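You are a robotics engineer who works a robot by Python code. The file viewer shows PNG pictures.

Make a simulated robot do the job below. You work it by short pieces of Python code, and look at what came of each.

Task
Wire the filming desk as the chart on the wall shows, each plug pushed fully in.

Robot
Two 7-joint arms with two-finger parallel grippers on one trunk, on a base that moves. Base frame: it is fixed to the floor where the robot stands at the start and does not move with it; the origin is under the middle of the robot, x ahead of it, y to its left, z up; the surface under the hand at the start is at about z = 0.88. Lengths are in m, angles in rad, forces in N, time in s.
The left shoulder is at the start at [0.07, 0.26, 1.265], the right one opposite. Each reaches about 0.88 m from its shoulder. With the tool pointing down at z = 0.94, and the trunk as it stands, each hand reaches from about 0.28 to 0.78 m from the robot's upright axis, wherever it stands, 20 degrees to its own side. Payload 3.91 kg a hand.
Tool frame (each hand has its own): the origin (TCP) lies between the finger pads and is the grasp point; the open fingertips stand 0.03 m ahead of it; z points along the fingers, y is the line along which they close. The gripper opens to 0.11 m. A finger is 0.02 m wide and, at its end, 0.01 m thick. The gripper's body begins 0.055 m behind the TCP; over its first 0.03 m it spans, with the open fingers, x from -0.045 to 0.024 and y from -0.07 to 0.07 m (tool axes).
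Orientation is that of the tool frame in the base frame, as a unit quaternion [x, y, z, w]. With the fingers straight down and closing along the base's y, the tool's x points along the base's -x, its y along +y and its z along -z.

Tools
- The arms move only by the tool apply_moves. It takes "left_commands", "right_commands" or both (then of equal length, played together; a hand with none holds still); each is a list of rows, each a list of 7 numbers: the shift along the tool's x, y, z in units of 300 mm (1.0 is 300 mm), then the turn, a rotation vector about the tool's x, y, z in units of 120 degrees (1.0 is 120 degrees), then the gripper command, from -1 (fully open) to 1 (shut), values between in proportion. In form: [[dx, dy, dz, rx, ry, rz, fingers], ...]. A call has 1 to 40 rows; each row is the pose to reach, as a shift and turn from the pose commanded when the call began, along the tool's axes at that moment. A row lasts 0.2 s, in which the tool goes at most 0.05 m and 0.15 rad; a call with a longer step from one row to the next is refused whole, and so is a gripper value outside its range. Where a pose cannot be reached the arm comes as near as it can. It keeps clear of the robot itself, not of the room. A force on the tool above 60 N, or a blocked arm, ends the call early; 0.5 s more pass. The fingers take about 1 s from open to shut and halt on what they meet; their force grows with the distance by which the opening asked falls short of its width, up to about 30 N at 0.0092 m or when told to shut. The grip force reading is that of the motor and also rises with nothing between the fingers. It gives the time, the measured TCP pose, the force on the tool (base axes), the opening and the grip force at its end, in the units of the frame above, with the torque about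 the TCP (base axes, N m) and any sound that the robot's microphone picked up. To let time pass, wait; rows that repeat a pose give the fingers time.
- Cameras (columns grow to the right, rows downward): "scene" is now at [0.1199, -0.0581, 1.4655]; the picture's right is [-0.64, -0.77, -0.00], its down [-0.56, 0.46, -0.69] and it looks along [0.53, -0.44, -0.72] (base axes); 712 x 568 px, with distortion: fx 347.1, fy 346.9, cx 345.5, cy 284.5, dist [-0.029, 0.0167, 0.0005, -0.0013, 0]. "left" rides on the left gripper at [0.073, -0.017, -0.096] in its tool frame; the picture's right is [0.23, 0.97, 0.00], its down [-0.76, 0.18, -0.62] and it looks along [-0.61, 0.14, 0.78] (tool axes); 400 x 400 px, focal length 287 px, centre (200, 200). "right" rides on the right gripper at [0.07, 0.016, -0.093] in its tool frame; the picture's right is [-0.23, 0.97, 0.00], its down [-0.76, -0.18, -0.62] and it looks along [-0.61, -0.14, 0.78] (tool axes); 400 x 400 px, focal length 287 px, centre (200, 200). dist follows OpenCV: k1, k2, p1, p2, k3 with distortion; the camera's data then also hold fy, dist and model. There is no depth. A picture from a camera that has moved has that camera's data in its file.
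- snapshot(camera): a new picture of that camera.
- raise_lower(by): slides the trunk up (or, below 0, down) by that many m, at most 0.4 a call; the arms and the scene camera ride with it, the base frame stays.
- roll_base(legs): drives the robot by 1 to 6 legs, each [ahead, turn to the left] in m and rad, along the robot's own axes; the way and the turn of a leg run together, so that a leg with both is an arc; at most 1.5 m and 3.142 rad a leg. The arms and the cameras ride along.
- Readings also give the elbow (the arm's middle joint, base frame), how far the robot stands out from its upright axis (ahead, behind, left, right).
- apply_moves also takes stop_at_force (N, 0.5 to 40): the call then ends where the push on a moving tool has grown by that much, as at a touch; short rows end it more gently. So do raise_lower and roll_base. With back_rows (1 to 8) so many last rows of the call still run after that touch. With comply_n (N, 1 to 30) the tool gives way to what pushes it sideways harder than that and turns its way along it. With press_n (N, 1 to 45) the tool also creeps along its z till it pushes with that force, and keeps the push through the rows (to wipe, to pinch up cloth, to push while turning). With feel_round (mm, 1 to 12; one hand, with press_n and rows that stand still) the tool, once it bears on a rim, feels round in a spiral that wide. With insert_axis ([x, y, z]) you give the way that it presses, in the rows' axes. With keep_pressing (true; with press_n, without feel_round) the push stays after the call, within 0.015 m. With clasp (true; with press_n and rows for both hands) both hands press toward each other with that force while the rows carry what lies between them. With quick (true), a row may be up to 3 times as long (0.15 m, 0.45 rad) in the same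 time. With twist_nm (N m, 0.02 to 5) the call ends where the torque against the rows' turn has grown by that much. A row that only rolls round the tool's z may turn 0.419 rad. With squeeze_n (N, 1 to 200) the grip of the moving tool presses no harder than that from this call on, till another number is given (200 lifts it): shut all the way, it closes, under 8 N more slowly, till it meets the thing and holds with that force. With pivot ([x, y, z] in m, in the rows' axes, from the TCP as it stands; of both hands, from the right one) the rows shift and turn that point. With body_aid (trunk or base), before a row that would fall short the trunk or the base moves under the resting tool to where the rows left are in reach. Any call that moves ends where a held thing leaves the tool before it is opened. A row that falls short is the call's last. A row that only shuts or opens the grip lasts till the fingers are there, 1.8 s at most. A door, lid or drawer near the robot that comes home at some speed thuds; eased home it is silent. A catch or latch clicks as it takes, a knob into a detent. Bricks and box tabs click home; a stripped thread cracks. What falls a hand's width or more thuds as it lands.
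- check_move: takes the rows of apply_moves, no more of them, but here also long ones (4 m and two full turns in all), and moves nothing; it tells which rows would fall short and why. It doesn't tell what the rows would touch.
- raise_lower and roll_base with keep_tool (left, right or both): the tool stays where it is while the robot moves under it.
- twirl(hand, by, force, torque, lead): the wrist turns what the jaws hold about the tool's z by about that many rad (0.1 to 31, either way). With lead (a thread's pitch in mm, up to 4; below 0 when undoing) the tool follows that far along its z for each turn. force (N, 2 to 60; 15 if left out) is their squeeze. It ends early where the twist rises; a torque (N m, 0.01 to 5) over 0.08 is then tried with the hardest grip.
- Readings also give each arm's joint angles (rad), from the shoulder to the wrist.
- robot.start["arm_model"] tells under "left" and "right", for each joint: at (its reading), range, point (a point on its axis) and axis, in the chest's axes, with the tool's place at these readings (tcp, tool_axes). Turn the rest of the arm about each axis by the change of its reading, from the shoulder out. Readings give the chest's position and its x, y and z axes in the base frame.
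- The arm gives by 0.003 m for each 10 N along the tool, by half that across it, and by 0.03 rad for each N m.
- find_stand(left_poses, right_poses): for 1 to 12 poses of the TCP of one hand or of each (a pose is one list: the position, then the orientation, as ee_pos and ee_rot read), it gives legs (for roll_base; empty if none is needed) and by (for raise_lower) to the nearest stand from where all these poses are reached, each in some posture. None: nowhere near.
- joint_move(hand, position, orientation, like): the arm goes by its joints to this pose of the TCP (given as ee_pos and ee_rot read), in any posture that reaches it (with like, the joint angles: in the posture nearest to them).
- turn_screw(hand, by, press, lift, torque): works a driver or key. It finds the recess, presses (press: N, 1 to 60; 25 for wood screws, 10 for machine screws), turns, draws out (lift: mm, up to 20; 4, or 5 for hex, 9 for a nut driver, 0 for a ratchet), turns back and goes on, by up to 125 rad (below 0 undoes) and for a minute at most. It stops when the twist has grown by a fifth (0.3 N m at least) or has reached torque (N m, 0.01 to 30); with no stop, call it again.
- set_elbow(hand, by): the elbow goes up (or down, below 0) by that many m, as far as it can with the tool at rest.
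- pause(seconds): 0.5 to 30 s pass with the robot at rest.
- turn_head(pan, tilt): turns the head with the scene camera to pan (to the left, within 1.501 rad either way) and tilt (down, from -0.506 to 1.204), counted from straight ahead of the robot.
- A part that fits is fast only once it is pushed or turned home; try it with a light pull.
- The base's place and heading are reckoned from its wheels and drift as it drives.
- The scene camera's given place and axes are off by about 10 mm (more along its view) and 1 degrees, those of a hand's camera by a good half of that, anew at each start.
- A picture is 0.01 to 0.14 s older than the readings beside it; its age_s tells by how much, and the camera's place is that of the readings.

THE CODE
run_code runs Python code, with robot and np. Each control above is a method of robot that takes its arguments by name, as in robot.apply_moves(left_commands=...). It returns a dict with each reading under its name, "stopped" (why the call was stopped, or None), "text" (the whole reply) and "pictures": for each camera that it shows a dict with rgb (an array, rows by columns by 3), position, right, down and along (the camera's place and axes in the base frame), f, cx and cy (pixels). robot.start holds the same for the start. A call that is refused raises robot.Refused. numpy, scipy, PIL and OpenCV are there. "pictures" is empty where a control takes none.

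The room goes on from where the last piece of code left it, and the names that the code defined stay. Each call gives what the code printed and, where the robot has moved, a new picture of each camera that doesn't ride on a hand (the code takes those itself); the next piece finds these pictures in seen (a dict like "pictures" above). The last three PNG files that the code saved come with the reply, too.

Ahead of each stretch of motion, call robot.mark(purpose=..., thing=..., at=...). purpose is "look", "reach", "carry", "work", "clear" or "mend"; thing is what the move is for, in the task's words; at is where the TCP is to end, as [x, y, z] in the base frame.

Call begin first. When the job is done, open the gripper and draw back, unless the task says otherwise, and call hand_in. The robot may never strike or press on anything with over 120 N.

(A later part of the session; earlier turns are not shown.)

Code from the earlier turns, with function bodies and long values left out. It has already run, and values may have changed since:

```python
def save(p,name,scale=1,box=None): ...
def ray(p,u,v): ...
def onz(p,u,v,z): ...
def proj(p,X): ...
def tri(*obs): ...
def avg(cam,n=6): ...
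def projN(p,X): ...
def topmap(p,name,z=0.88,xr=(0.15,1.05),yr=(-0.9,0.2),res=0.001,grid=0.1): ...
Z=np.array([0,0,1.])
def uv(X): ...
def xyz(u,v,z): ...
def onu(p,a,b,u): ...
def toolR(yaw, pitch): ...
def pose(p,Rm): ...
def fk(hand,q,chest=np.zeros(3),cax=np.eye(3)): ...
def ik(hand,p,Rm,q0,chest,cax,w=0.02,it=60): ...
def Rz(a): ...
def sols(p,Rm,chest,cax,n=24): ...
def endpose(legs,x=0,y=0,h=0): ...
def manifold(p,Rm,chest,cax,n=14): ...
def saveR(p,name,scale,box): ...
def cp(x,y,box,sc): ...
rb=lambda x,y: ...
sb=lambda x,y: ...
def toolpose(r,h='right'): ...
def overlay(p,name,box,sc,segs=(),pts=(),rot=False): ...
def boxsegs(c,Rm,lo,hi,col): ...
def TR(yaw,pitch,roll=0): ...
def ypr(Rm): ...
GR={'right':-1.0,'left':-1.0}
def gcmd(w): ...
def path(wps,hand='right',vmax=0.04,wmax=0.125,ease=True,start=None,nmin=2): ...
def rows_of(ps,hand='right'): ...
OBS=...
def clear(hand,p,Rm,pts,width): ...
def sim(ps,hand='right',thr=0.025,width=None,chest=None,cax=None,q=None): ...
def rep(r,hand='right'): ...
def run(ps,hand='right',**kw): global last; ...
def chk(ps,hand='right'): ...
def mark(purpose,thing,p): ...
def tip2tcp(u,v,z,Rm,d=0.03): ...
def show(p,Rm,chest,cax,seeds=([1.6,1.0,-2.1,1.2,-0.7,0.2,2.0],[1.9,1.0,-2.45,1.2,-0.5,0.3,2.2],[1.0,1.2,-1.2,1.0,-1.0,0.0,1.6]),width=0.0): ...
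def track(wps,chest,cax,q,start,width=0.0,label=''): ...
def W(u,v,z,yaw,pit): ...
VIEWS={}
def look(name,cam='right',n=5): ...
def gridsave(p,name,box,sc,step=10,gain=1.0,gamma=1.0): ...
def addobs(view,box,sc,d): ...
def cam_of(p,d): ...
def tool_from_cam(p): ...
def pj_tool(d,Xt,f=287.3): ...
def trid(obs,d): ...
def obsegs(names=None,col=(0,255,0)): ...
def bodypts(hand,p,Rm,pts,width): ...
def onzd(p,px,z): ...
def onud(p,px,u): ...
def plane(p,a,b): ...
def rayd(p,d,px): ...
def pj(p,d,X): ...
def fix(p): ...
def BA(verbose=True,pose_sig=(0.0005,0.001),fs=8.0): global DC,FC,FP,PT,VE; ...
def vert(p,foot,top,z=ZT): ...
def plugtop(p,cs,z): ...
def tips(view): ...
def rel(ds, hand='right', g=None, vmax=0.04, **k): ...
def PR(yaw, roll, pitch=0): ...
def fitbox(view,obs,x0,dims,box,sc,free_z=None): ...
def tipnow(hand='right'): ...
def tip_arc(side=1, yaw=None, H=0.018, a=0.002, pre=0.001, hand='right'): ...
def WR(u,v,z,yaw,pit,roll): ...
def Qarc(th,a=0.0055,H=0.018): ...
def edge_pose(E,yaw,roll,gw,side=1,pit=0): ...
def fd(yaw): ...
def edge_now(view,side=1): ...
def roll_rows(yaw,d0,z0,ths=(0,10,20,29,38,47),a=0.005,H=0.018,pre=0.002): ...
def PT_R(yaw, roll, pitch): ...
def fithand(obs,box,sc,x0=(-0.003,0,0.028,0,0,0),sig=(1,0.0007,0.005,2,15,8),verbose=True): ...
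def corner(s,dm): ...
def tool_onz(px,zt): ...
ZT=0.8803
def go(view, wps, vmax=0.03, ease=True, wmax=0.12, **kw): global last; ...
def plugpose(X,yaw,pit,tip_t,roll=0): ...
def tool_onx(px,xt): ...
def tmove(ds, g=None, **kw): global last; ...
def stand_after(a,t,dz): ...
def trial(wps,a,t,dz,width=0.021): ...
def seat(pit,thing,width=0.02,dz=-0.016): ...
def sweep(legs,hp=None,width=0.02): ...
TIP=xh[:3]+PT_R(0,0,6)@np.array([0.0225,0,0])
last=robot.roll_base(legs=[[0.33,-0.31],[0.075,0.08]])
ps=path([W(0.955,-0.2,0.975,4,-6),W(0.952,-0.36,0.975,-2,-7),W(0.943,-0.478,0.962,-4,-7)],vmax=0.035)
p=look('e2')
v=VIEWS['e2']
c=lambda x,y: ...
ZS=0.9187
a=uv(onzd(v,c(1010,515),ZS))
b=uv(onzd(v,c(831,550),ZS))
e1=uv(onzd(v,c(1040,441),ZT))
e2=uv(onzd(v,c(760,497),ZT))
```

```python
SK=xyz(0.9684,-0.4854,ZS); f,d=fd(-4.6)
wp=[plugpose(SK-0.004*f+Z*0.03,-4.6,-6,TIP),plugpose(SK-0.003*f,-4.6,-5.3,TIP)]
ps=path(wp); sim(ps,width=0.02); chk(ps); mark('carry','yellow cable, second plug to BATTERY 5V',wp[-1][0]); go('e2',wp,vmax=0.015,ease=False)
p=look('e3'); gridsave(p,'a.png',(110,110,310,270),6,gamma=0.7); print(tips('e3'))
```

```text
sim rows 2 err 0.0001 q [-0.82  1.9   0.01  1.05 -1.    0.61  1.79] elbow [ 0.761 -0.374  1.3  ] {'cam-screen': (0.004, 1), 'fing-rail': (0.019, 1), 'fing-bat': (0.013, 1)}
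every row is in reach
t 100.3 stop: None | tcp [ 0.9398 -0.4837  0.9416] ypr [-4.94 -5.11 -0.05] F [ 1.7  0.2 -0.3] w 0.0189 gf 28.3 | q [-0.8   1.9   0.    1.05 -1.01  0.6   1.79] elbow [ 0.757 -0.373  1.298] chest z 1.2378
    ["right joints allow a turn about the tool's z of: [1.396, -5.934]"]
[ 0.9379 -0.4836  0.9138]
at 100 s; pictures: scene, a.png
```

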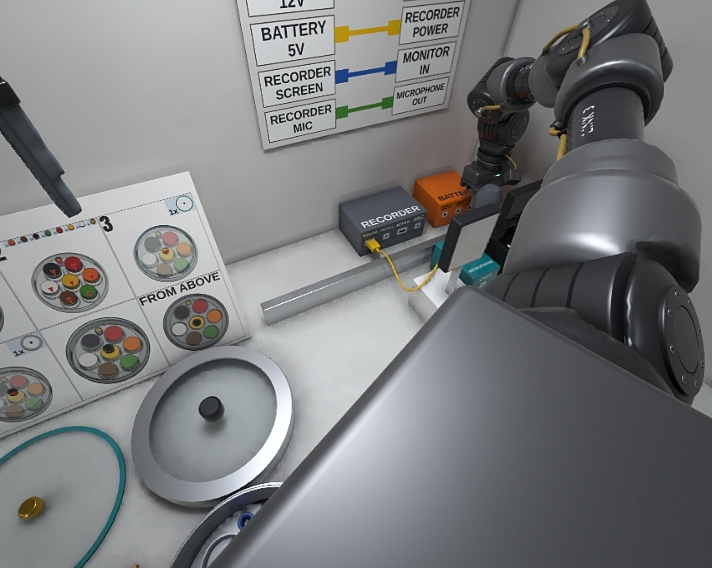

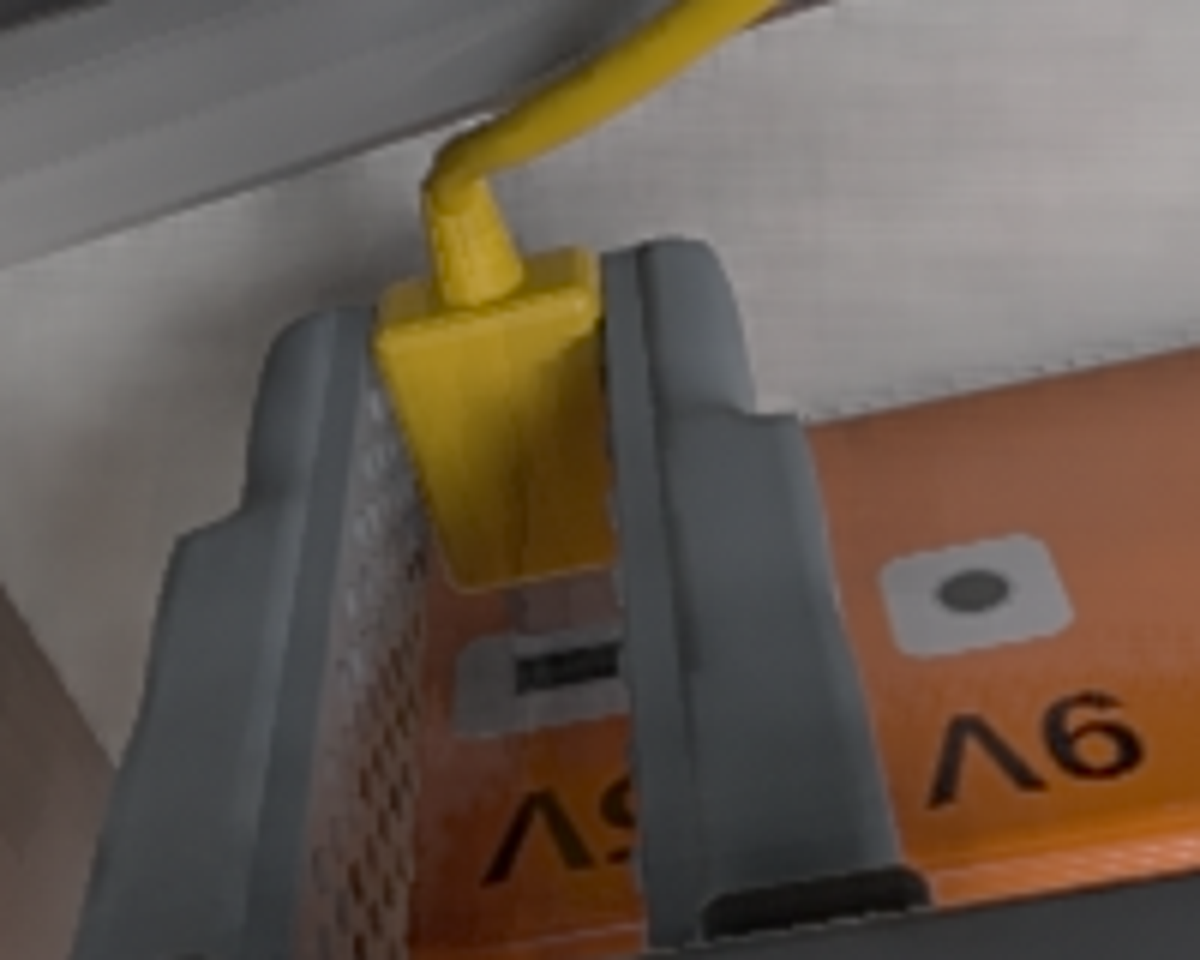

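```python
ZS=0.919
v=VIEWS['e3']; c=lambda x,y:(110+x/6,110+y/6); f,d=fd(-4.6)
s1=onzd(v,c(516,676),ZS)-0.007*d; s2=onzd(v,c(973,590),ZS)+0.0381*d
t,Rt=tool_from_cam(v); tip=t+Rt@TIP
print(uv(s1),uv(s2),'tip',uv(tip),'foot',uv(onzd(v,c(810,426),ZT)),uv(onzd(v,c(1190,348),ZT)))
for s in (s1,s2): print('fwd %.4f right %.4f up %.4f'%((s-tip)@f,(s-tip)@d,(s-tip)[2]))
```

```text
[ 0.9688 -0.4866  0.919 ] [ 0.9688 -0.4865  0.919 ] tip [ 0.9632 -0.4855  0.9198] foot [ 0.9726 -0.46    0.8803] [ 0.976  -0.417   0.8803]
fwd 0.0056 right 0.0007 up -0.0008
fwd 0.0056 right 0.0005 up -0.0008
at 100 s; pictures: none, as the robot has not moved
```

```python
def push(view,yaw,dr,dz,gap,total,force=15,step=0.0025):
    global last
    t,Rt=tool_from_cam(VIEWS[view]); f,d=fd(yaw); o=d*dr+Z*dz
    ss=[max(gap-0.002,0.0)]+list(np.arange(max(gap-0.002,0)+step,total+1e-6,step))
    ds=[Rt.T@(o+f*s) for s in ss]
    return tmove([tuple(x) for x in ds],stop_at_force=force)
mark('work','yellow cable, second plug into BATTERY 5V',plugpose(SK+0.009*f,-4.6,-5.3,TIP)[0])
r=push('e3',-4.6,0.0006,-0.0007,0.0056,0.024)
p=look('e4'); gridsave(p,'a.png',(110,110,310,270),6,gamma=0.7); print(tips('e4'))
```

```text
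t 102.4 stop: stopped in row 8 (right hand): the force on the tool changed by as much as was asked; the commanded pose now lies on the row's line, as far along as the tool got | tcp [ 0.9537 -0.4851  0.9448] ypr [-5.17 -5.88 -0.31] F [-5.5 -2.2  5.7] w 0.0189 gf 27.9 | q [-0.94  1.95  0.04  0.98 -0.96  0.7   1.82] elbow [ 0.776 -0.36   1.298] chest z 1.2385
    ["right joints allow a turn about the tool's z of: [1.396, -5.934]", 'heard: snap', "stopped in row 8 (right hand): the force on the tool changed by as much as was asked; the commanded pose now lies on the row's line, as far along as the tool got"]
[ 0.9511 -0.484   0.9137]
at 102 s; pictures: scene, a.png
```

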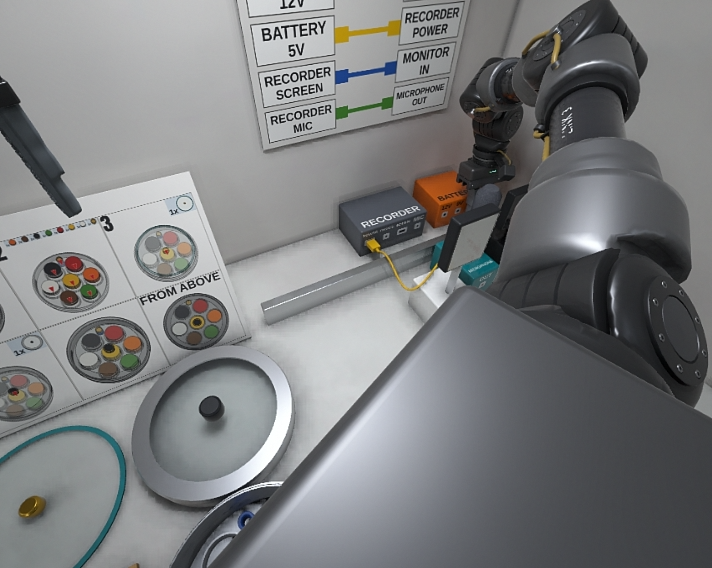

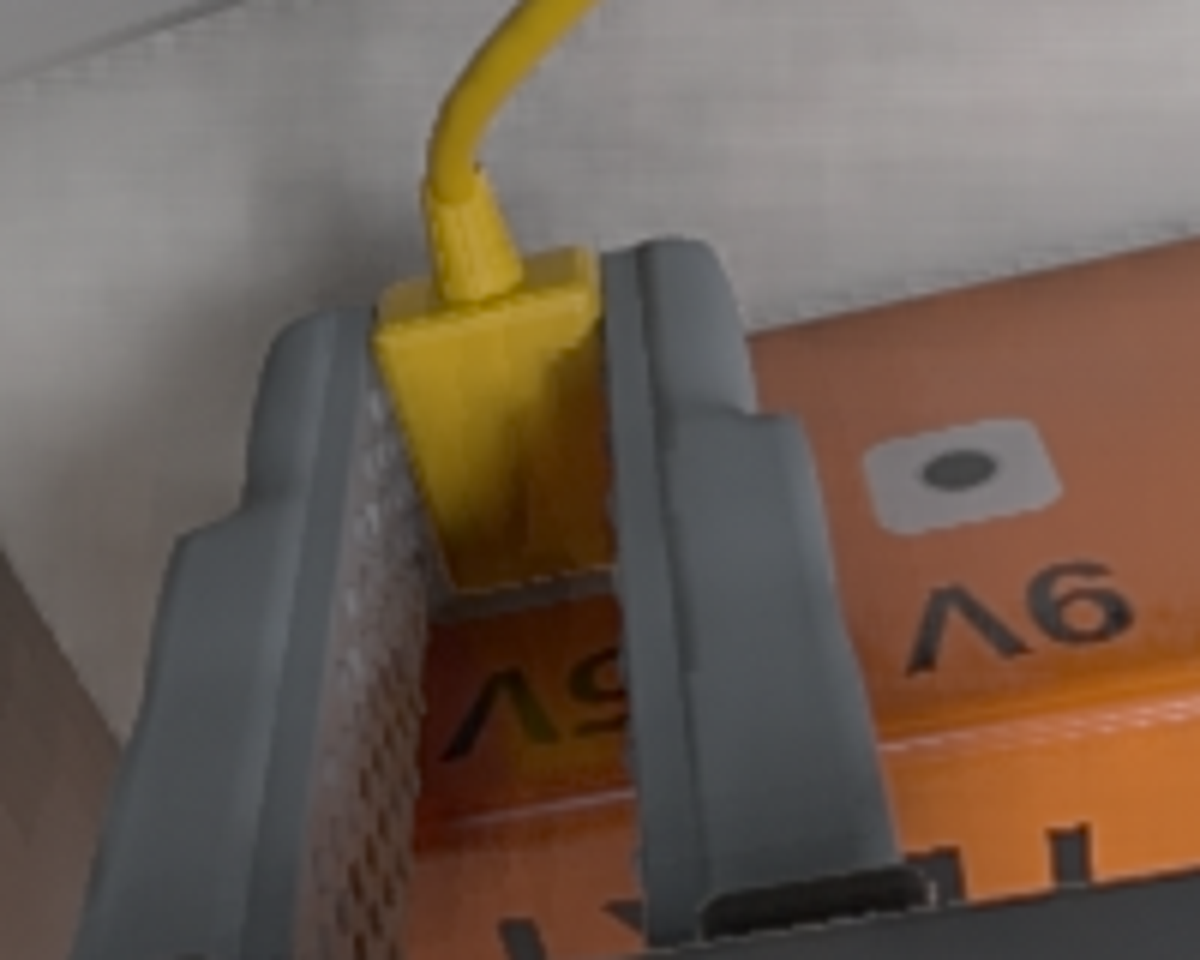

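```python
def pull(yaw,thing,target=3.5,k=1500.):
    F=np.array(last['right_contact_force']); f,d=fd(yaw); p,Rt=toolpose(last)
    s=(target-F@f)/k; o=d*(F@d)/3000*0.8+Z*F[2]/4500*0.8
    mark('work',thing+' (light pull)',p)
    a=Rt.T@(o-f*s); tmove([tuple(a*0.6),tuple(a),tuple(a),tuple(a)])
    m=np.array(last['right_mean force']); print('mean pull %.1f'%(m@f)); return m@f
pull(-4.6,'yellow cable plug in BATTERY 5V')
p=look('e5'); gridsave(p,'a.png',(110,110,310,270),6,gamma=0.7); print(tips('e5'))
```

```text
t 103.2 stop: None | tcp [ 0.9526 -0.4848  0.9444] ypr [-4.71 -4.84 -0.23] F [ 4.4 -1.1  2.4] w 0.0189 gf 28.2 | q [-0.88  1.93  0.03  1.01 -0.98  0.65  1.8 ] elbow [ 0.769 -0.365  1.298] chest z 1.2358
    ['left_mean force: [0.44, 0.12, 0.29]', 'right_mean force: [3.2, -2.35, 2.41]', "right joints allow a turn about the tool's z of: [1.396, -5.934]"]
mean pull 3.8
[ 0.9492 -0.4843  0.9126]
at 103 s; pictures: scene, a.png
```

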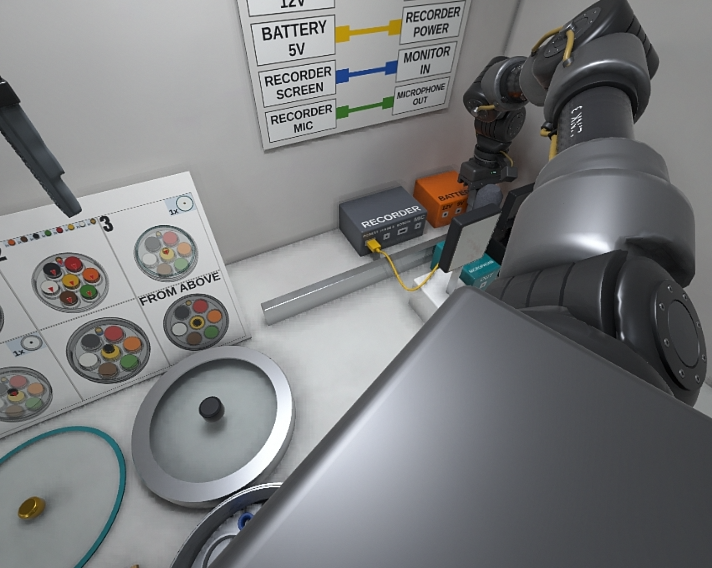

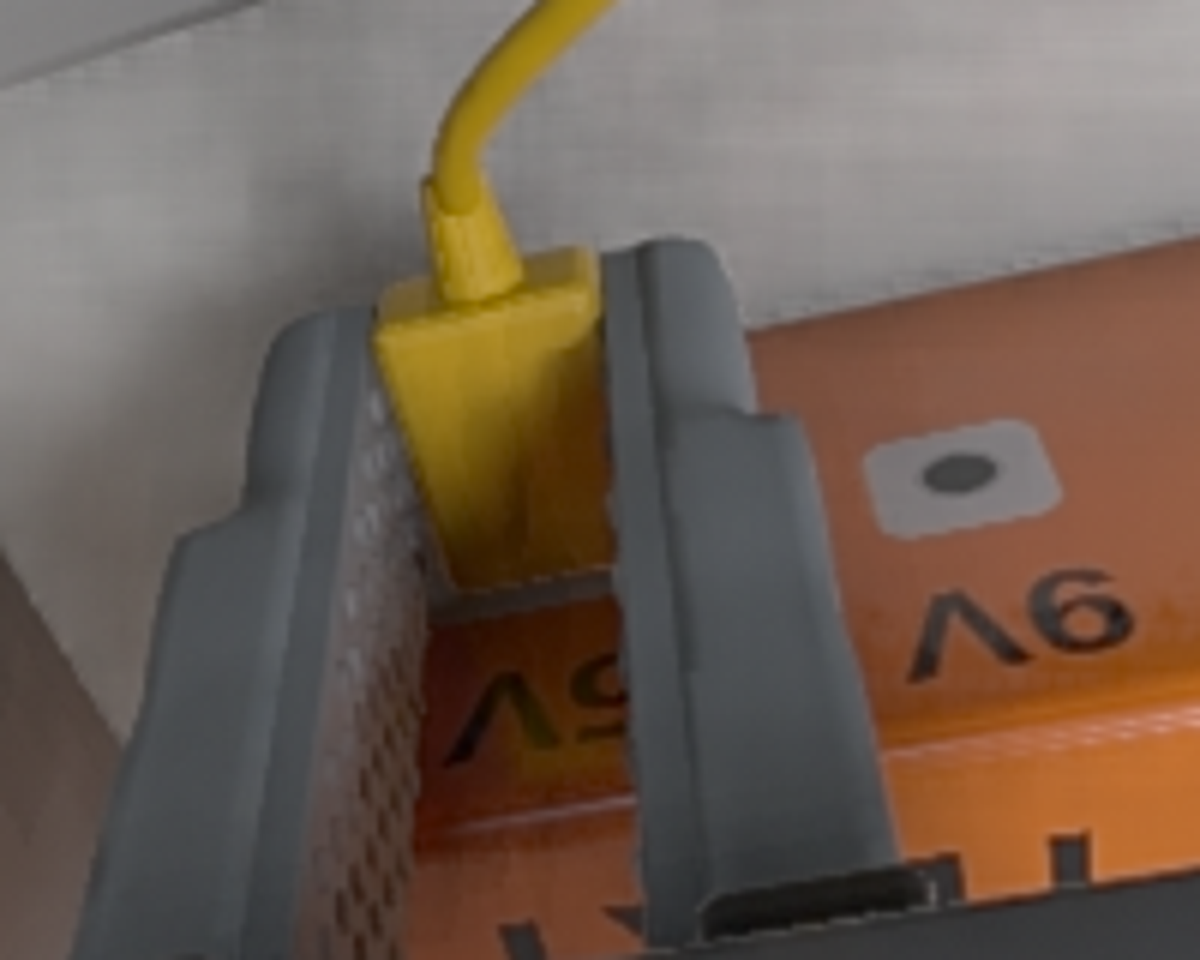

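```python
def release(thing,w,at):
    F=np.array(last['right_contact_force']); p,Rt=toolpose(last); fw=-Rt[:,0]; s=np.clip(F@fw/1500,-0.004,0.004)
    mark('clear',thing,at); tmove([(-s,0,0,GR['right']),(-s,0,0,gcmd(w))])
release('yellow cable plug in BATTERY 5V',0.034,tip2tcp(0.945,-0.43,1.14,TR(0,0)))
ps=path([W(0.947,-0.484,0.97,-4,-5),W(0.945,-0.44,1.05,-2,-4)]); sim(ps); run(ps)
p=look('e6'); gridsave(p,'a.png',(0,0,400,300),3.3,gamma=0.7)
ps=path([W(0.94,-0.37,1.14,0,5)]); q=sim(ps)
c2,A2,q,st=sweep([(-0.32,0.0)],ps[-1][:2],0.034)
ps2=path([W(0.685,-0.425,0.96,0,12),W(0.70,-0.425,0.884,0,12),W(0.68,-0.40,0.93,0,12),W(0.66,-0.25,0.915,0,12),W(0.69,-0.245,0.915,0,12)],start=st); sim(ps2,chest=c2,cax=A2,q=q,width=0.03)
```

```text
t 104.7 stop: None | tcp [ 0.9525 -0.4845  0.9433] ypr [-4.83 -5.58 -0.01] F [-0.5  0.3  0.8] w 0.034 gf 0.0 | q [-0.9   1.94  0.03  0.99 -0.97  0.67  1.8 ] elbow [ 0.773 -0.361  1.3  ] chest z 1.2359
    ["right joints allow a turn about the tool's z of: [1.396, -5.934]"]
sim rows 5 err 0.0001 q [-0.37  2.04 -0.12  1.2  -1.31  0.6   1.72] elbow [ 0.733 -0.364  1.381] {'cam-screen': (0.017, 0), 'fing-bat': (0.008, 0)}
t 106.1 stop: None | tcp [ 0.9463 -0.4422  1.0777] ypr [-2.04 -4.05 -0.  ] F [-0.5  0.3 -0.1] w 0.034 gf 0.0 | q [-0.36  2.06 -0.2   1.24 -1.23  0.64  1.77] elbow [ 0.735 -0.36   1.392] chest z 1.2389
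    ["right joints allow a turn about the tool's z of: [1.222, -6.283]"]
sim rows 4 err 0.0001 q [ 0.02  2.13 -0.16  1.57 -1.34  0.53  1.97] elbow [ 0.669 -0.371  1.435] {}
axis [0.072 0.025 1.239] head 20.9 tips [ 0.641 -0.484  1.14 ] [ 0.  5. -0.] {'upper-sidewall': 0.034, 'fore-sidewall': 0.039, 'fing-mic': 0.033}
sim rows 14 err 0.0003 q [-0.94  2.21  0.4   1.96 -0.78 -0.08  2.79] elbow [ 0.529 -0.395  1.355] {'upper-sidewall': (0.01, 4), 'fore-sidewall': (0.015, 4), 'fing-lightbase': (-0.002, 13), 'fing-table': (0.015, 6)}
at 106 s; pictures: scene, a.png
```

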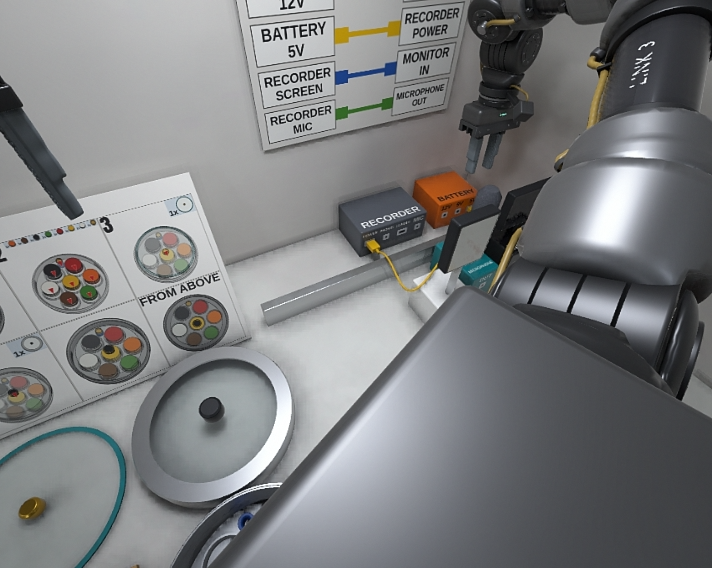

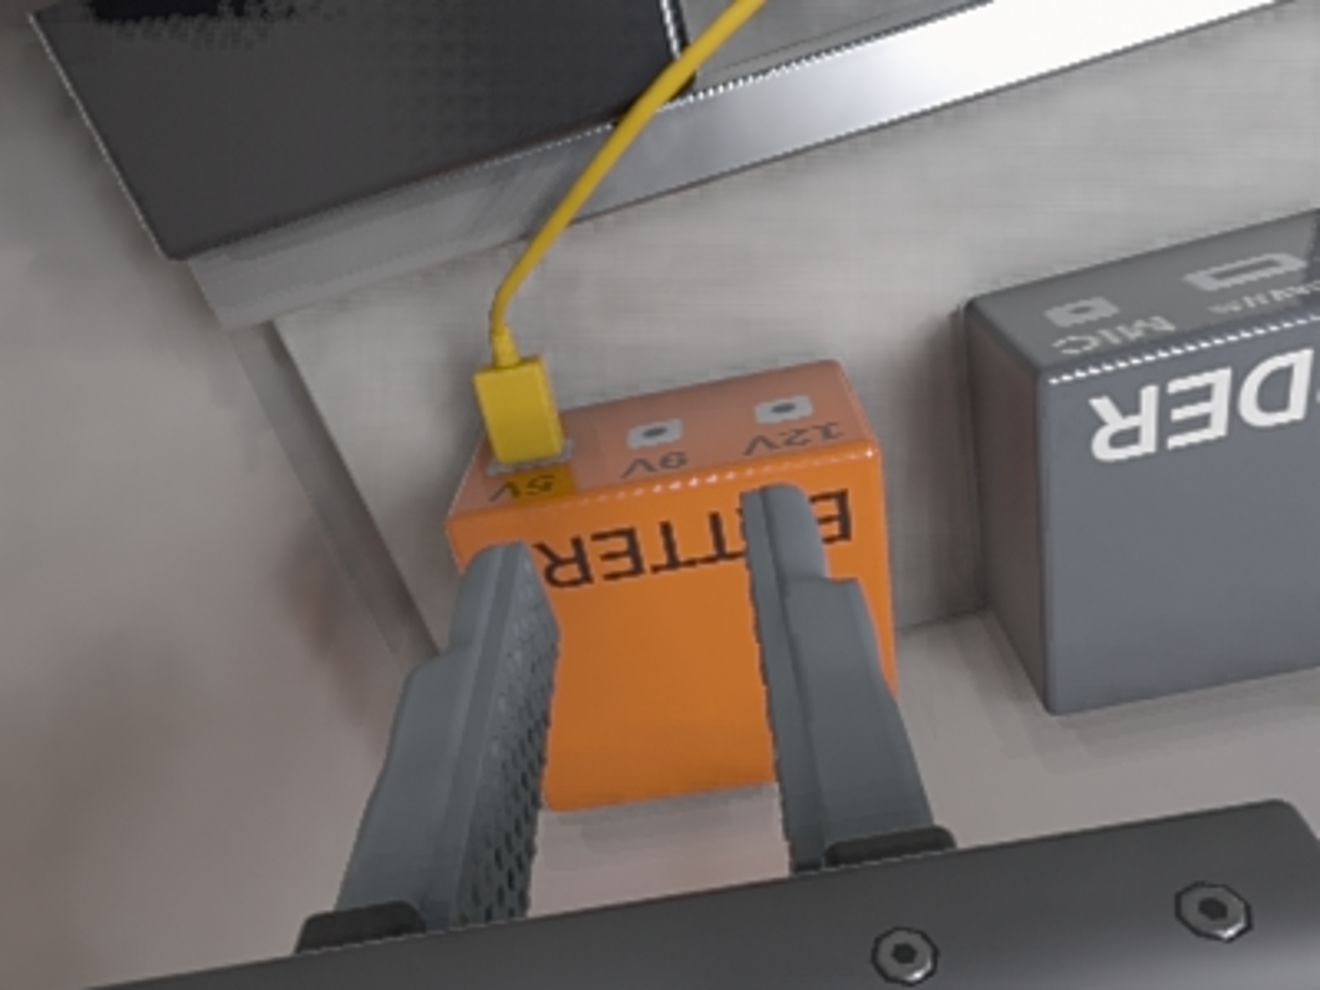

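```python
hp=W(0.94,-0.33,1.15,0,5); q=sim(path([hp]))
for legs in ([(-0.16,-0.25),(-0.15,0.3)],[(-0.14,-0.2),(-0.16,0.35)],[(-0.3,0.15)],[(-0.27,0.2)]):
    c2,A2,q,st=sweep(legs,hp,0.034)
    ps2=path([W(0.685,-0.425,0.96,0,12),W(0.70,-0.425,0.884,0,12),W(0.68,-0.40,0.93,0,12),W(0.66,-0.25,0.915,0,12),W(0.68,-0.245,0.915,0,12)],start=st); sim(ps2,chest=c2,cax=A2,q=q,width=0.03,thr=0.06)
```

```text
sim rows 5 err 0.0001 q [-0.    2.15 -0.07  1.67 -1.35  0.53  2.1 ] elbow [ 0.672 -0.364  1.444] {}
axis [0.072 0.062 1.239] head 23.7 tips [ 0.663 -0.378  1.15 ] [2.86 5.   0.  ] {'body-sidewall': 0.038, 'fing-mic': 0.038}
sim rows 14 err 0.0003 q [ 1.25  1.35 -1.29  1.96 -1.45 -0.25  2.56] elbow [ 0.485 -0.436  1.212] {'upper-sidewall': (0.036, 5), 'fore-sidewall': (0.041, 5), 'wrist-lightpanel': (0.056, 13), 'flange-lightpanel': (0.05, 13), 'body-lightpanel': (0.053, 13), 'body-lightbase': (0.05, 13), 'fing-lightpanel': (0.055, 13), 'fing-lightbase': (0.008, 13), 'fing-table': (0.021, 7)}
axis [0.086 0.05  1.239] head 29.5 tips [ 0.719 -0.329  1.15 ] [8.59 5.   0.  ] {'fing-lightpanel': 0.03, 'fing-mic': 0.038}
sim rows 15 err 0.0001 q [ 0.74  1.5  -0.81  2.1  -1.43 -0.26  2.64] elbow [ 0.501 -0.446  1.218] {'upper-sidewall': (0.035, 5), 'fore-sidewall': (0.04, 5), 'wrist-lightpanel': (0.056, 14), 'flange-lightpanel': (0.05, 14), 'body-lightpanel': (0.053, 14), 'body-lightbase': (0.05, 14), 'fing-lightpanel': (0.036, 0), 'fing-lightbase': (0.008, 14), 'fing-table': (0.015, 7)}
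axis [0.1   0.012 1.239] head 29.5 tips [ 0.732 -0.367  1.15 ] [8.59 5.   0.  ] {'fing-lightpanel': 0.043, 'fing-mic': 0.037}
sim rows 14 err 0.0002 q [ 1.32  1.44 -1.42  2.19 -1.45 -0.28  2.82] elbow [ 0.54  -0.464  1.224] {'upper-sidewall': (-0.002, 5), 'fore-sidewall': (0.003, 5), 'wrist-lightpanel': (0.056, 13), 'flange-lightpanel': (0.05, 13), 'body-lightpanel': (0.053, 13), 'body-lightbase': (0.05, 13), 'fing-lightpanel': (0.055, 13), 'fing-lightbase': (0.008, 13), 'fing-table': (0.017, 7)}
axis [0.13  0.019 1.239] head 32.3 tips [ 0.781 -0.328  1.15 ] [11.46  5.    0.  ] {'fing-lightpanel': 0.025, 'fing-mic': 0.037}
sim rows 15 err 0.0002 q [ 0.91  1.57 -1.06  2.33 -1.41 -0.3   2.88] elbow [ 0.556 -0.467  1.235] {'upper-sidewall': (0.002, 6), 'fore-sidewall': (0.007, 6), 'wrist-lightpanel': (0.056, 14), 'flange-lightpanel': (0.05, 14), 'body-lightpanel': (0.053, 14), 'body-lightbase': (0.05, 14), 'fing-lightpanel': (0.027, 0), 'fing-lightbase': (0.008, 14), 'fing-mic': (0.034, 0), 'fing-table': (0.018, 8)}
at 106 s; pictures: none, as the robot has not moved
```

```python
for legs in ([(-0.16,-0.35),(-0.15,0.25)],[(-0.3,-0.12)],[(-0.16,-0.45),(-0.15,0.4)]):
    c2,A2,q,st=sweep(legs,W(0.94,-0.25,1.16,0,5),0.034)
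    for dz in (0,-0.07):
        ps2=path([W(0.685,-0.425,0.96,0,12),W(0.70,-0.425,0.884,0,12),W(0.68,-0.40,0.93,0,12),W(0.66,-0.25,0.915,0,12),W(0.68,-0.245,0.915,0,12)],start=(st[0]+Z*dz,st[1])); sim(ps2,chest=c2+Z*dz,cax=A2,q=q,width=0.03,thr=0.045)
```

```text
axis [0.066 0.089 1.239] head 15.2 tips [ 0.594 -0.356  1.16 ] [-5.73  5.    0.  ] {}
sim rows 15 err 0.0002 q [-0.97  2.22  0.41  1.86 -0.75 -0.02  2.64] elbow [ 0.485 -0.371  1.352] {'fing-lightbase': (0.008, 14), 'fing-table': (0.019, 7)}
sim rows 14 err 0.0001 q [-0.77  2.23  0.4   1.9  -0.87  0.1   2.65] elbow [ 0.46  -0.376  1.322] {'fing-lightbase': (0.008, 13), 'fing-table': (0.011, 6)}
axis [0.085 0.049 1.239] head 14.0 tips [ 0.603 -0.405  1.16 ] [-6.88  5.    0.  ] {'fing-lightpanel': 0.036}
sim rows 15 err 0.0001 q [-1.01  2.32  0.46  1.94 -0.75 -0.07  2.77] elbow [ 0.514 -0.387  1.359] {'upper-sidewall': (0.033, 4), 'fore-sidewall': (0.038, 4), 'fing-lightbase': (0.008, 14), 'fing-table': (0.012, 7)}
sim rows 13 err 0.0002 q [-0.81  2.32  0.46  1.99 -0.85  0.06  2.79] elbow [ 0.488 -0.394  1.333] {'upper-sidewall': (0.039, 3), 'fore-sidewall': (0.044, 3), 'fing-lightbase': (0.008, 12), 'fing-table': (0.019, 5)}
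axis [0.066 0.1   1.239] head 18.0 tips [ 0.615 -0.317  1.16 ] [-2.86  5.    0.  ] {}
sim rows 15 err 0.0002 q [-0.89  2.12  0.35  1.88 -0.78 -0.03  2.59] elbow [ 0.48  -0.372  1.346] {'fing-lightbase': (0.008, 14), 'fing-table': (0.019, 8)}
sim rows 14 err 0.0001 q [-0.68  2.13  0.32  1.92 -0.91  0.08  2.6 ] elbow [ 0.456 -0.378  1.313] {'fing-lightbase': (0.008, 13), 'fing-table': (0.017, 6)}
at 106 s; pictures: none, as the robot has not moved
```

```python
ps=path([W(0.94,-0.39,1.13,0,0)+(gcmd(0.028),),W(0.93,-0.27,1.165,3,8)]); sim(ps)
mark('reach','red cable plug',tip2tcp(0.6,-0.37,1.16,TR(0,8))); run(ps)
p=look('e7'); gridsave(p,'a.png',(0,0,400,300),3,gamma=0.7)
sweep([(-0.16,-0.35),(-0.15,0.25)],None,0.028)
last=robot.roll_base(legs=[[-0.16,-0.35],[-0.15,0.25]]); rep(last); print(last['robot x, y, heading'])
p=look('f1'); gridsave(p,'b.png',(0,0,400,300),3,gamma=0.8)
```

```text
sim rows 7 err 0.0001 q [ 0.04  2.16  0.04  1.87 -1.33  0.5   2.29] elbow [ 0.662 -0.363  1.452] {}
t 108.0 stop: None | tcp [ 0.9272 -0.2674  1.1947] ypr [ 2.91  8.3  -0.09] F [ 0.3 -0.8  0.3] w 0.0281 gf 0.0 | q [ 0.04  2.24 -0.04  1.89 -1.21  0.53  2.32] elbow [ 0.653 -0.352  1.473] chest z 1.2373
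    ["right joints allow a turn about the tool's z of: [0.698, -5.411]"]
axis [0.066 0.089 1.237] head 15.2 tips [ 0.584 -0.372  1.165] [-2.82  8.3  -0.09] {}
t 111.1 stop: None | tcp [ 0.5858 -0.3689  1.1949] ypr [-2.43  8.26 -0.18] F [ 0.3 -0.8 -0.1] w 0.0281 gf 0.0 | q [ 0.04  2.23 -0.05  1.89 -1.21  0.53  2.32] elbow [ 0.309 -0.426  1.47 ] chest z 1.238
[0.0905, 0.0652, 0.024]
at 111 s; pictures: scene, a.png, b.png
```

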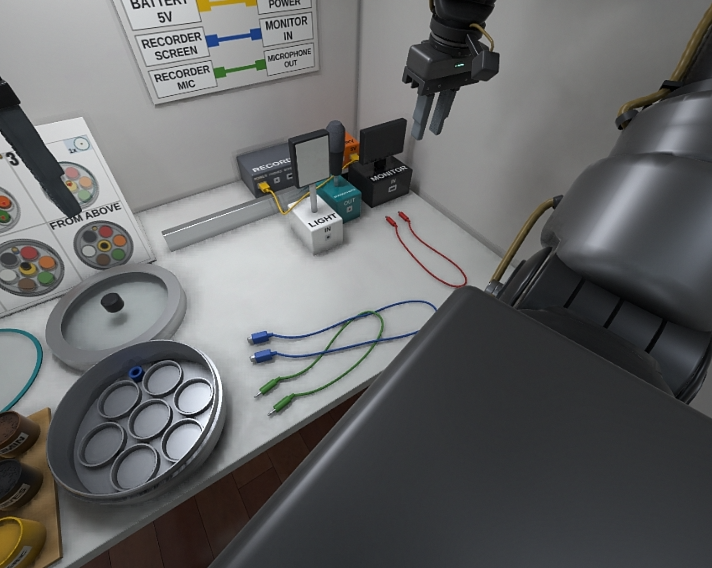

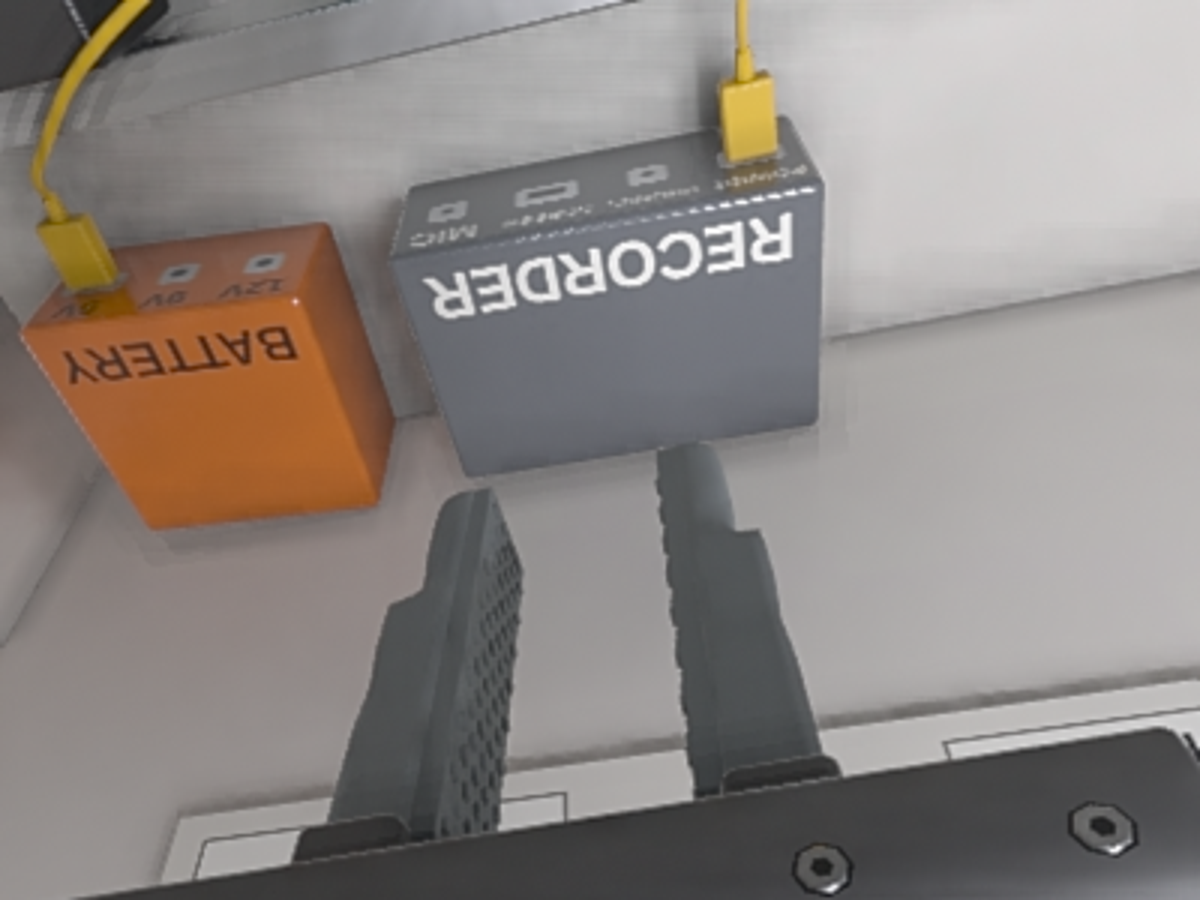

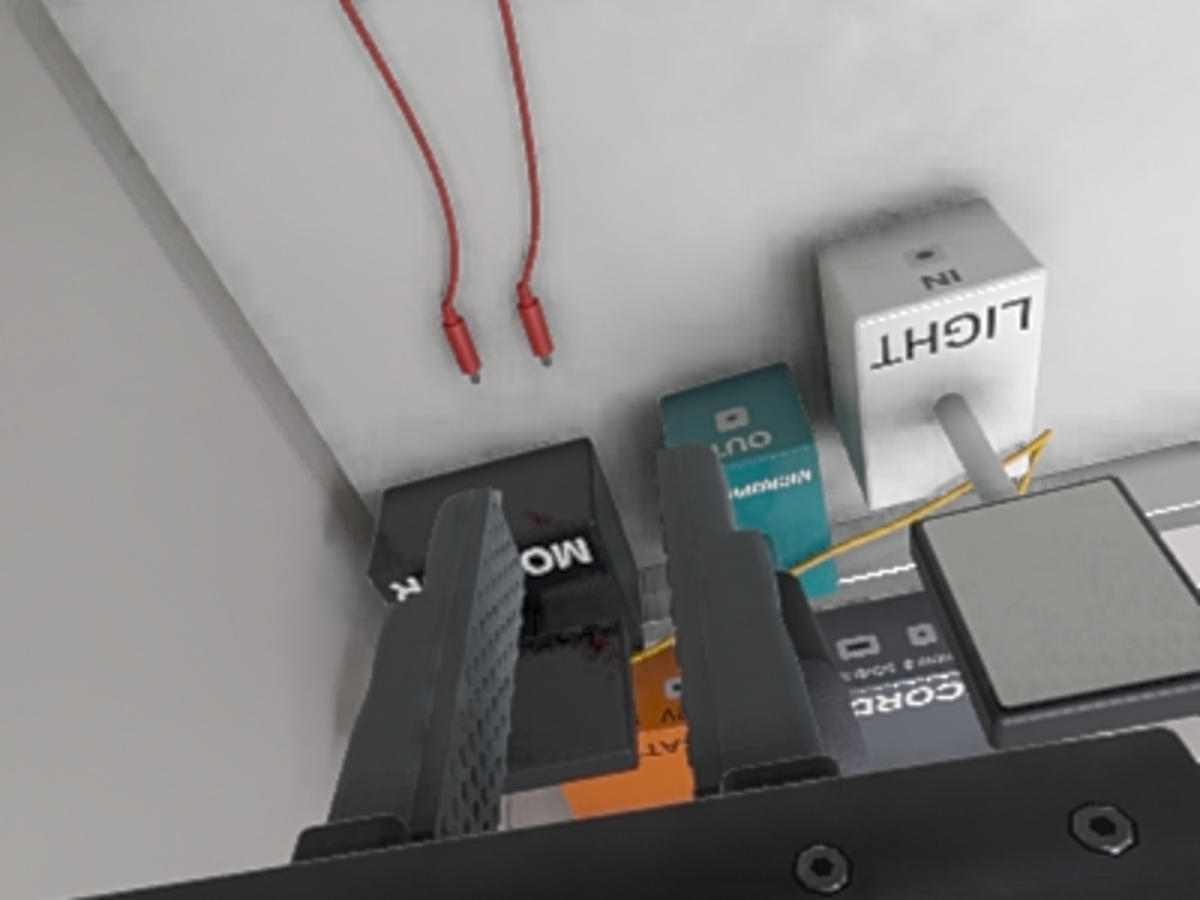

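```python
v=VIEWS['f1']; c=lambda x,y:(x/3,y/3)
def roundplug(v,rear,front,z=0.886):
    a=uv(onzd(v,rear,z)); b=uv(onzd(v,front,z)); yw=np.degrees(np.arctan2(b[1]-a[1],b[0]-a[0])); print('rear',a,'front',b,'len %.4f yaw %.1f'%(np.linalg.norm(b-a),yw)); return a,b,yw
r1=roundplug(v,c(529,303),c(543,354)); r2=roundplug(v,c(455,320),c(471,372))
for n,px,z in (('light in',c(925,255),ZS),('light fl',c(988,198),ZT),('light fr',c(817,247),ZT),('mic out',c(732,418),ZS),('mic fl',c(786,362),ZT),('mic fr',c(660,399),ZT),('mon fl',c(588,437),ZT),('mon fr',c(385,490),ZT),('panel tl',c(1230,660),1.125),('panel tr',c(995,718),1.125)): print(n,uv(onzd(v,px,z)))
ps=path([W(0.675,r1[1][1],0.96,r1[2],12),]); sim(ps); chk(ps)
```

```text
rear [ 0.6854 -0.417   0.886 ] front [ 0.7142 -0.4194  0.886 ] len 0.0289 yaw -4.8
rear [ 0.6831 -0.4551  0.886 ] front [ 0.713  -0.4587  0.886 ] len 0.0301 yaw -6.8
light in [ 0.6991 -0.2363  0.919 ]
light fl [ 0.7017 -0.1963  0.8803]
light fr [ 0.7018 -0.2758  0.8803]
mic out [ 0.7589 -0.3327  0.919 ]
mic fl [ 0.7607 -0.2978  0.8803]
mic fr [ 0.763  -0.3678  0.8803]
mon fl [ 0.7755 -0.4129  0.8803]
mon fr [ 0.7757 -0.5393  0.8803]
panel tl [ 0.7412 -0.2054  1.125 ]
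panel tr [ 0.7494 -0.2745  1.125 ]
sim rows 7 err 0.0001 q [-0.54  1.99  0.04  1.64 -0.84  0.19  2.26] elbow [ 0.403 -0.449  1.355] {}
every row is in reach
at 111 s; pictures: scene
```

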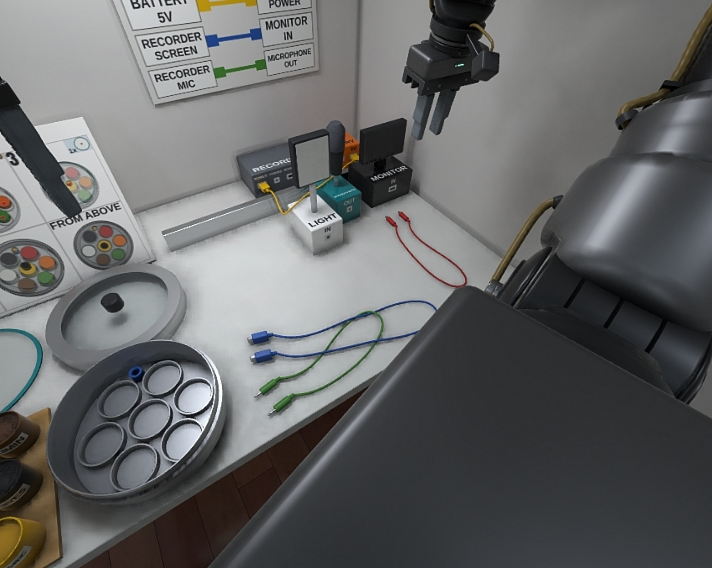

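```python
def shiftobs(du,dv):
    for k,(lo,hi) in list(OBS.items()): OBS[k]=(tuple(np.array(lo)+[du,dv,0]),tuple(np.array(hi)+[du,dv,0]))
shiftobs(0,0.009)
ps=path([W(0.693,-0.4175,0.925,-5,12)+(gcmd(0.026),)]); sim(ps)
mark('reach','red cable plug',tip2tcp(0.697,-0.418,0.883,TR(-5,12))); run(ps)
p=look('f2'); gridsave(p,'a.png',(90,70,270,230),6.5,gamma=0.8)
```

```text
sim rows 8 err 0.0001 q [-0.74  2.01  0.13  1.56 -0.74  0.19  2.28] elbow [ 0.429 -0.437  1.339] {}
t 113.2 stop: None | tcp [ 0.687  -0.4175  0.9539] ypr [-4.89 11.85  0.14] F [-1.   0.2  0.1] w 0.0268 gf 0.0 | q [-0.74  2.01  0.13  1.56 -0.75  0.2   2.26] elbow [ 0.427 -0.44   1.336] chest z 1.238
    ["right joints allow a turn about the tool's z of: [0.873, -5.76]"]
at 113 s; pictures: scene, a.png
```

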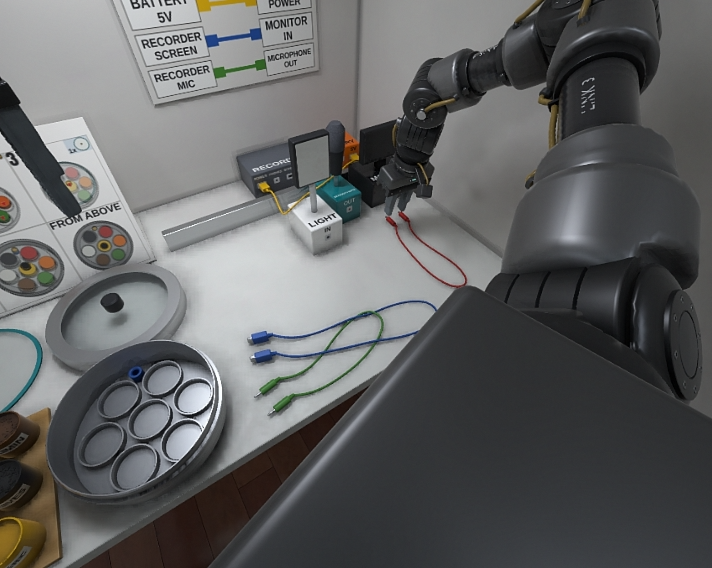

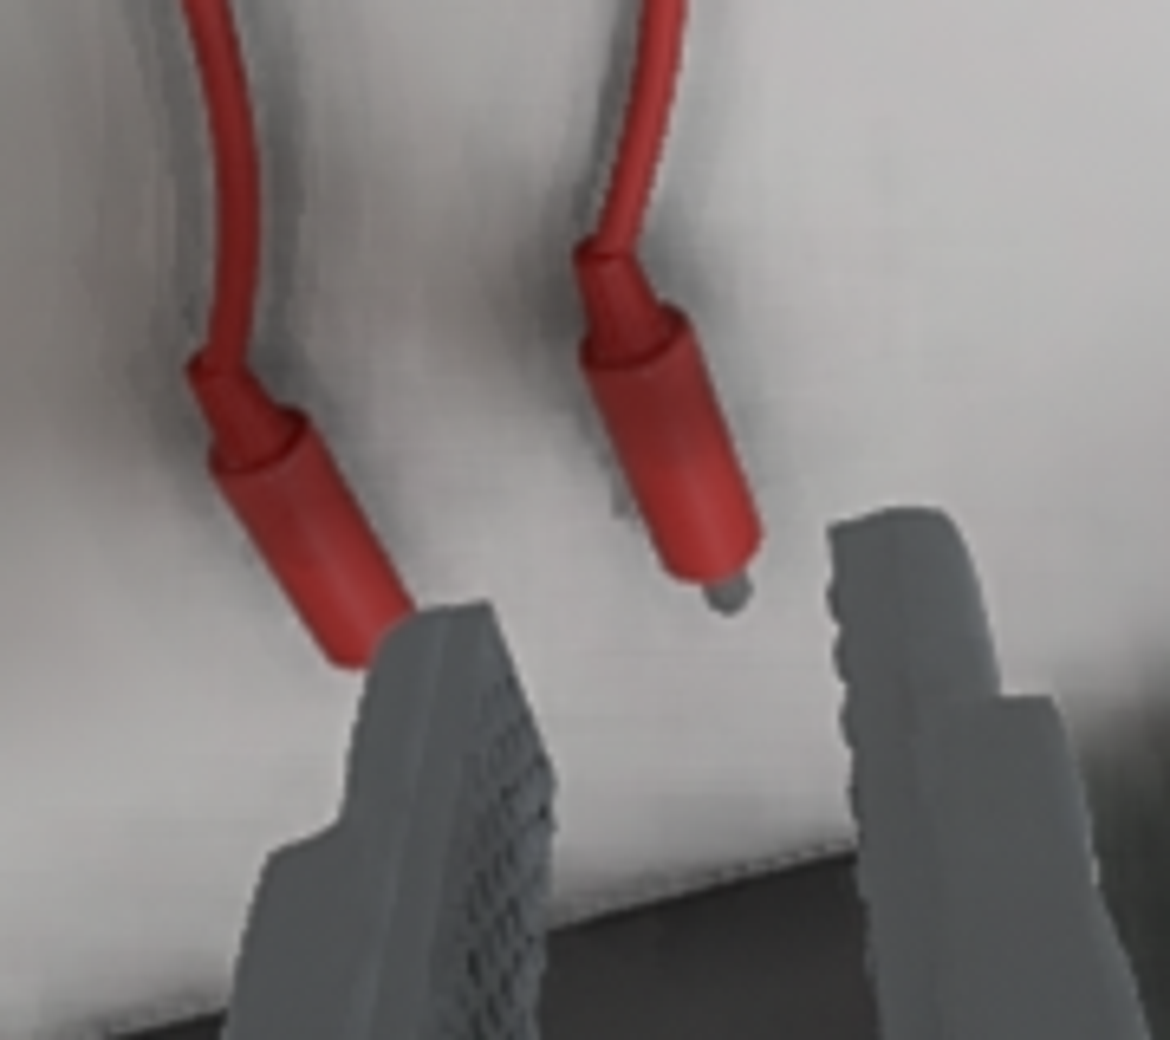

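```python
v=VIEWS['f2']; c=lambda x,y:(90+x/6.5,70+y/6.5)
def cylsegs(A,ax,parts,col=(0,255,255)):
    s=[]; e1=np.cross(ax,Z); e1/=np.linalg.norm(e1); e2=np.cross(ax,e1)
    for x,r in parts:
        P=[A+ax*x+r*(np.cos(t)*e1+np.sin(t)*e2) for t in np.linspace(0,2*np.pi,25)]
        s+=[(P[i],P[i+1],col) for i in range(24)]
    return s
a,b,yw=roundplug(v,c(636,332),c(712,541),0.886); f,d=fd(yw)
print('tip',uv(onzd(v,c(729,597),0.886)),'dia',np.linalg.norm(onzd(v,c(615,450),0.886)-onzd(v,c(722,412),0.886)))
a2,b2,yw2=roundplug(v,c(258,440),c(368,630),0.886)
overlay(fix(v),'a.png',(150,95,230,175),12,cylsegs(xyz(*a),f,[(0,0.0056),(np.linalg.norm(b-a),0.0056),(np.linalg.norm(b-a)+0.009,0.0026),(-0.011,0.003)]))
```

```text
rear [ 0.6855 -0.4184  0.886 ] front [ 0.7129 -0.4197  0.886 ] len 0.0274 yaw -2.8
tip [ 0.7212 -0.4205  0.886 ] dia 0.01156511388763445
rear [ 0.6843 -0.4576  0.886 ] front [ 0.7114 -0.459   0.886 ] len 0.0272 yaw -3.0
at 113 s; pictures: a.png
```

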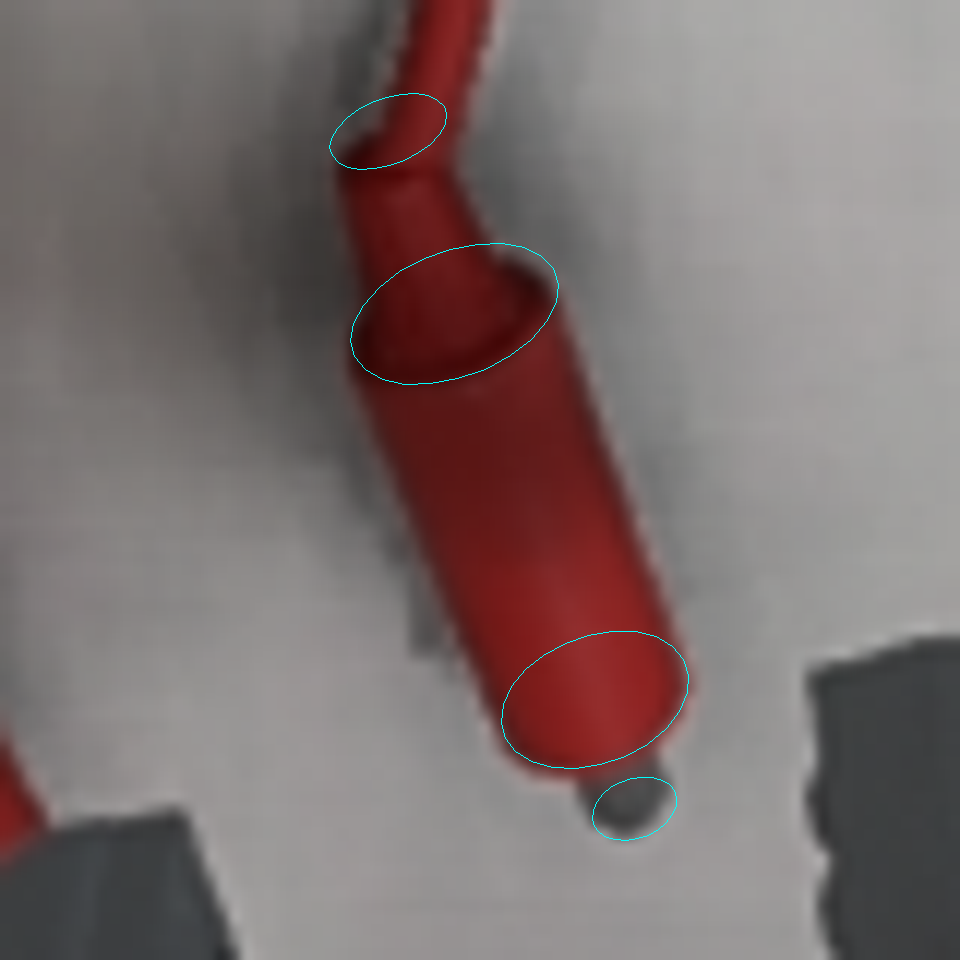

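```python
wp=[W(0.6995,-0.4193,0.8925,-3.5,10)+(gcmd(0.024),),W(0.6995,-0.4193,0.8828,-3.5,10)+(gcmd(0.024),)]; sim(path(wp))
mark('reach','red cable plug',wp[-1][0]); go('f2',wp,vmax=0.013)
p=look('f3'); gridsave(p,'a.png',(150,115,240,220),10,gamma=0.7); print(tips('f3'))
```

```text
sim rows 2 err 0.0000 q [-0.95  2.04  0.2   1.47 -0.64  0.23  2.26] elbow [ 0.455 -0.423  1.316] {'fing-table': (0.002, 1)}
t 114.7 stop: None | tcp [ 0.6944 -0.4204  0.9136] ypr [-3.82 10.42  0.27] F [0.3 0.2 0. ] w 0.0251 gf 0.0 | q [-0.95  2.04  0.2   1.46 -0.64  0.24  2.26] elbow [ 0.453 -0.425  1.316] chest z 1.238
    ["right joints allow a turn about the tool's z of: [0.873, -5.76]"]
[ 0.7022 -0.4212  0.8835]
at 115 s; pictures: scene, a.png
```

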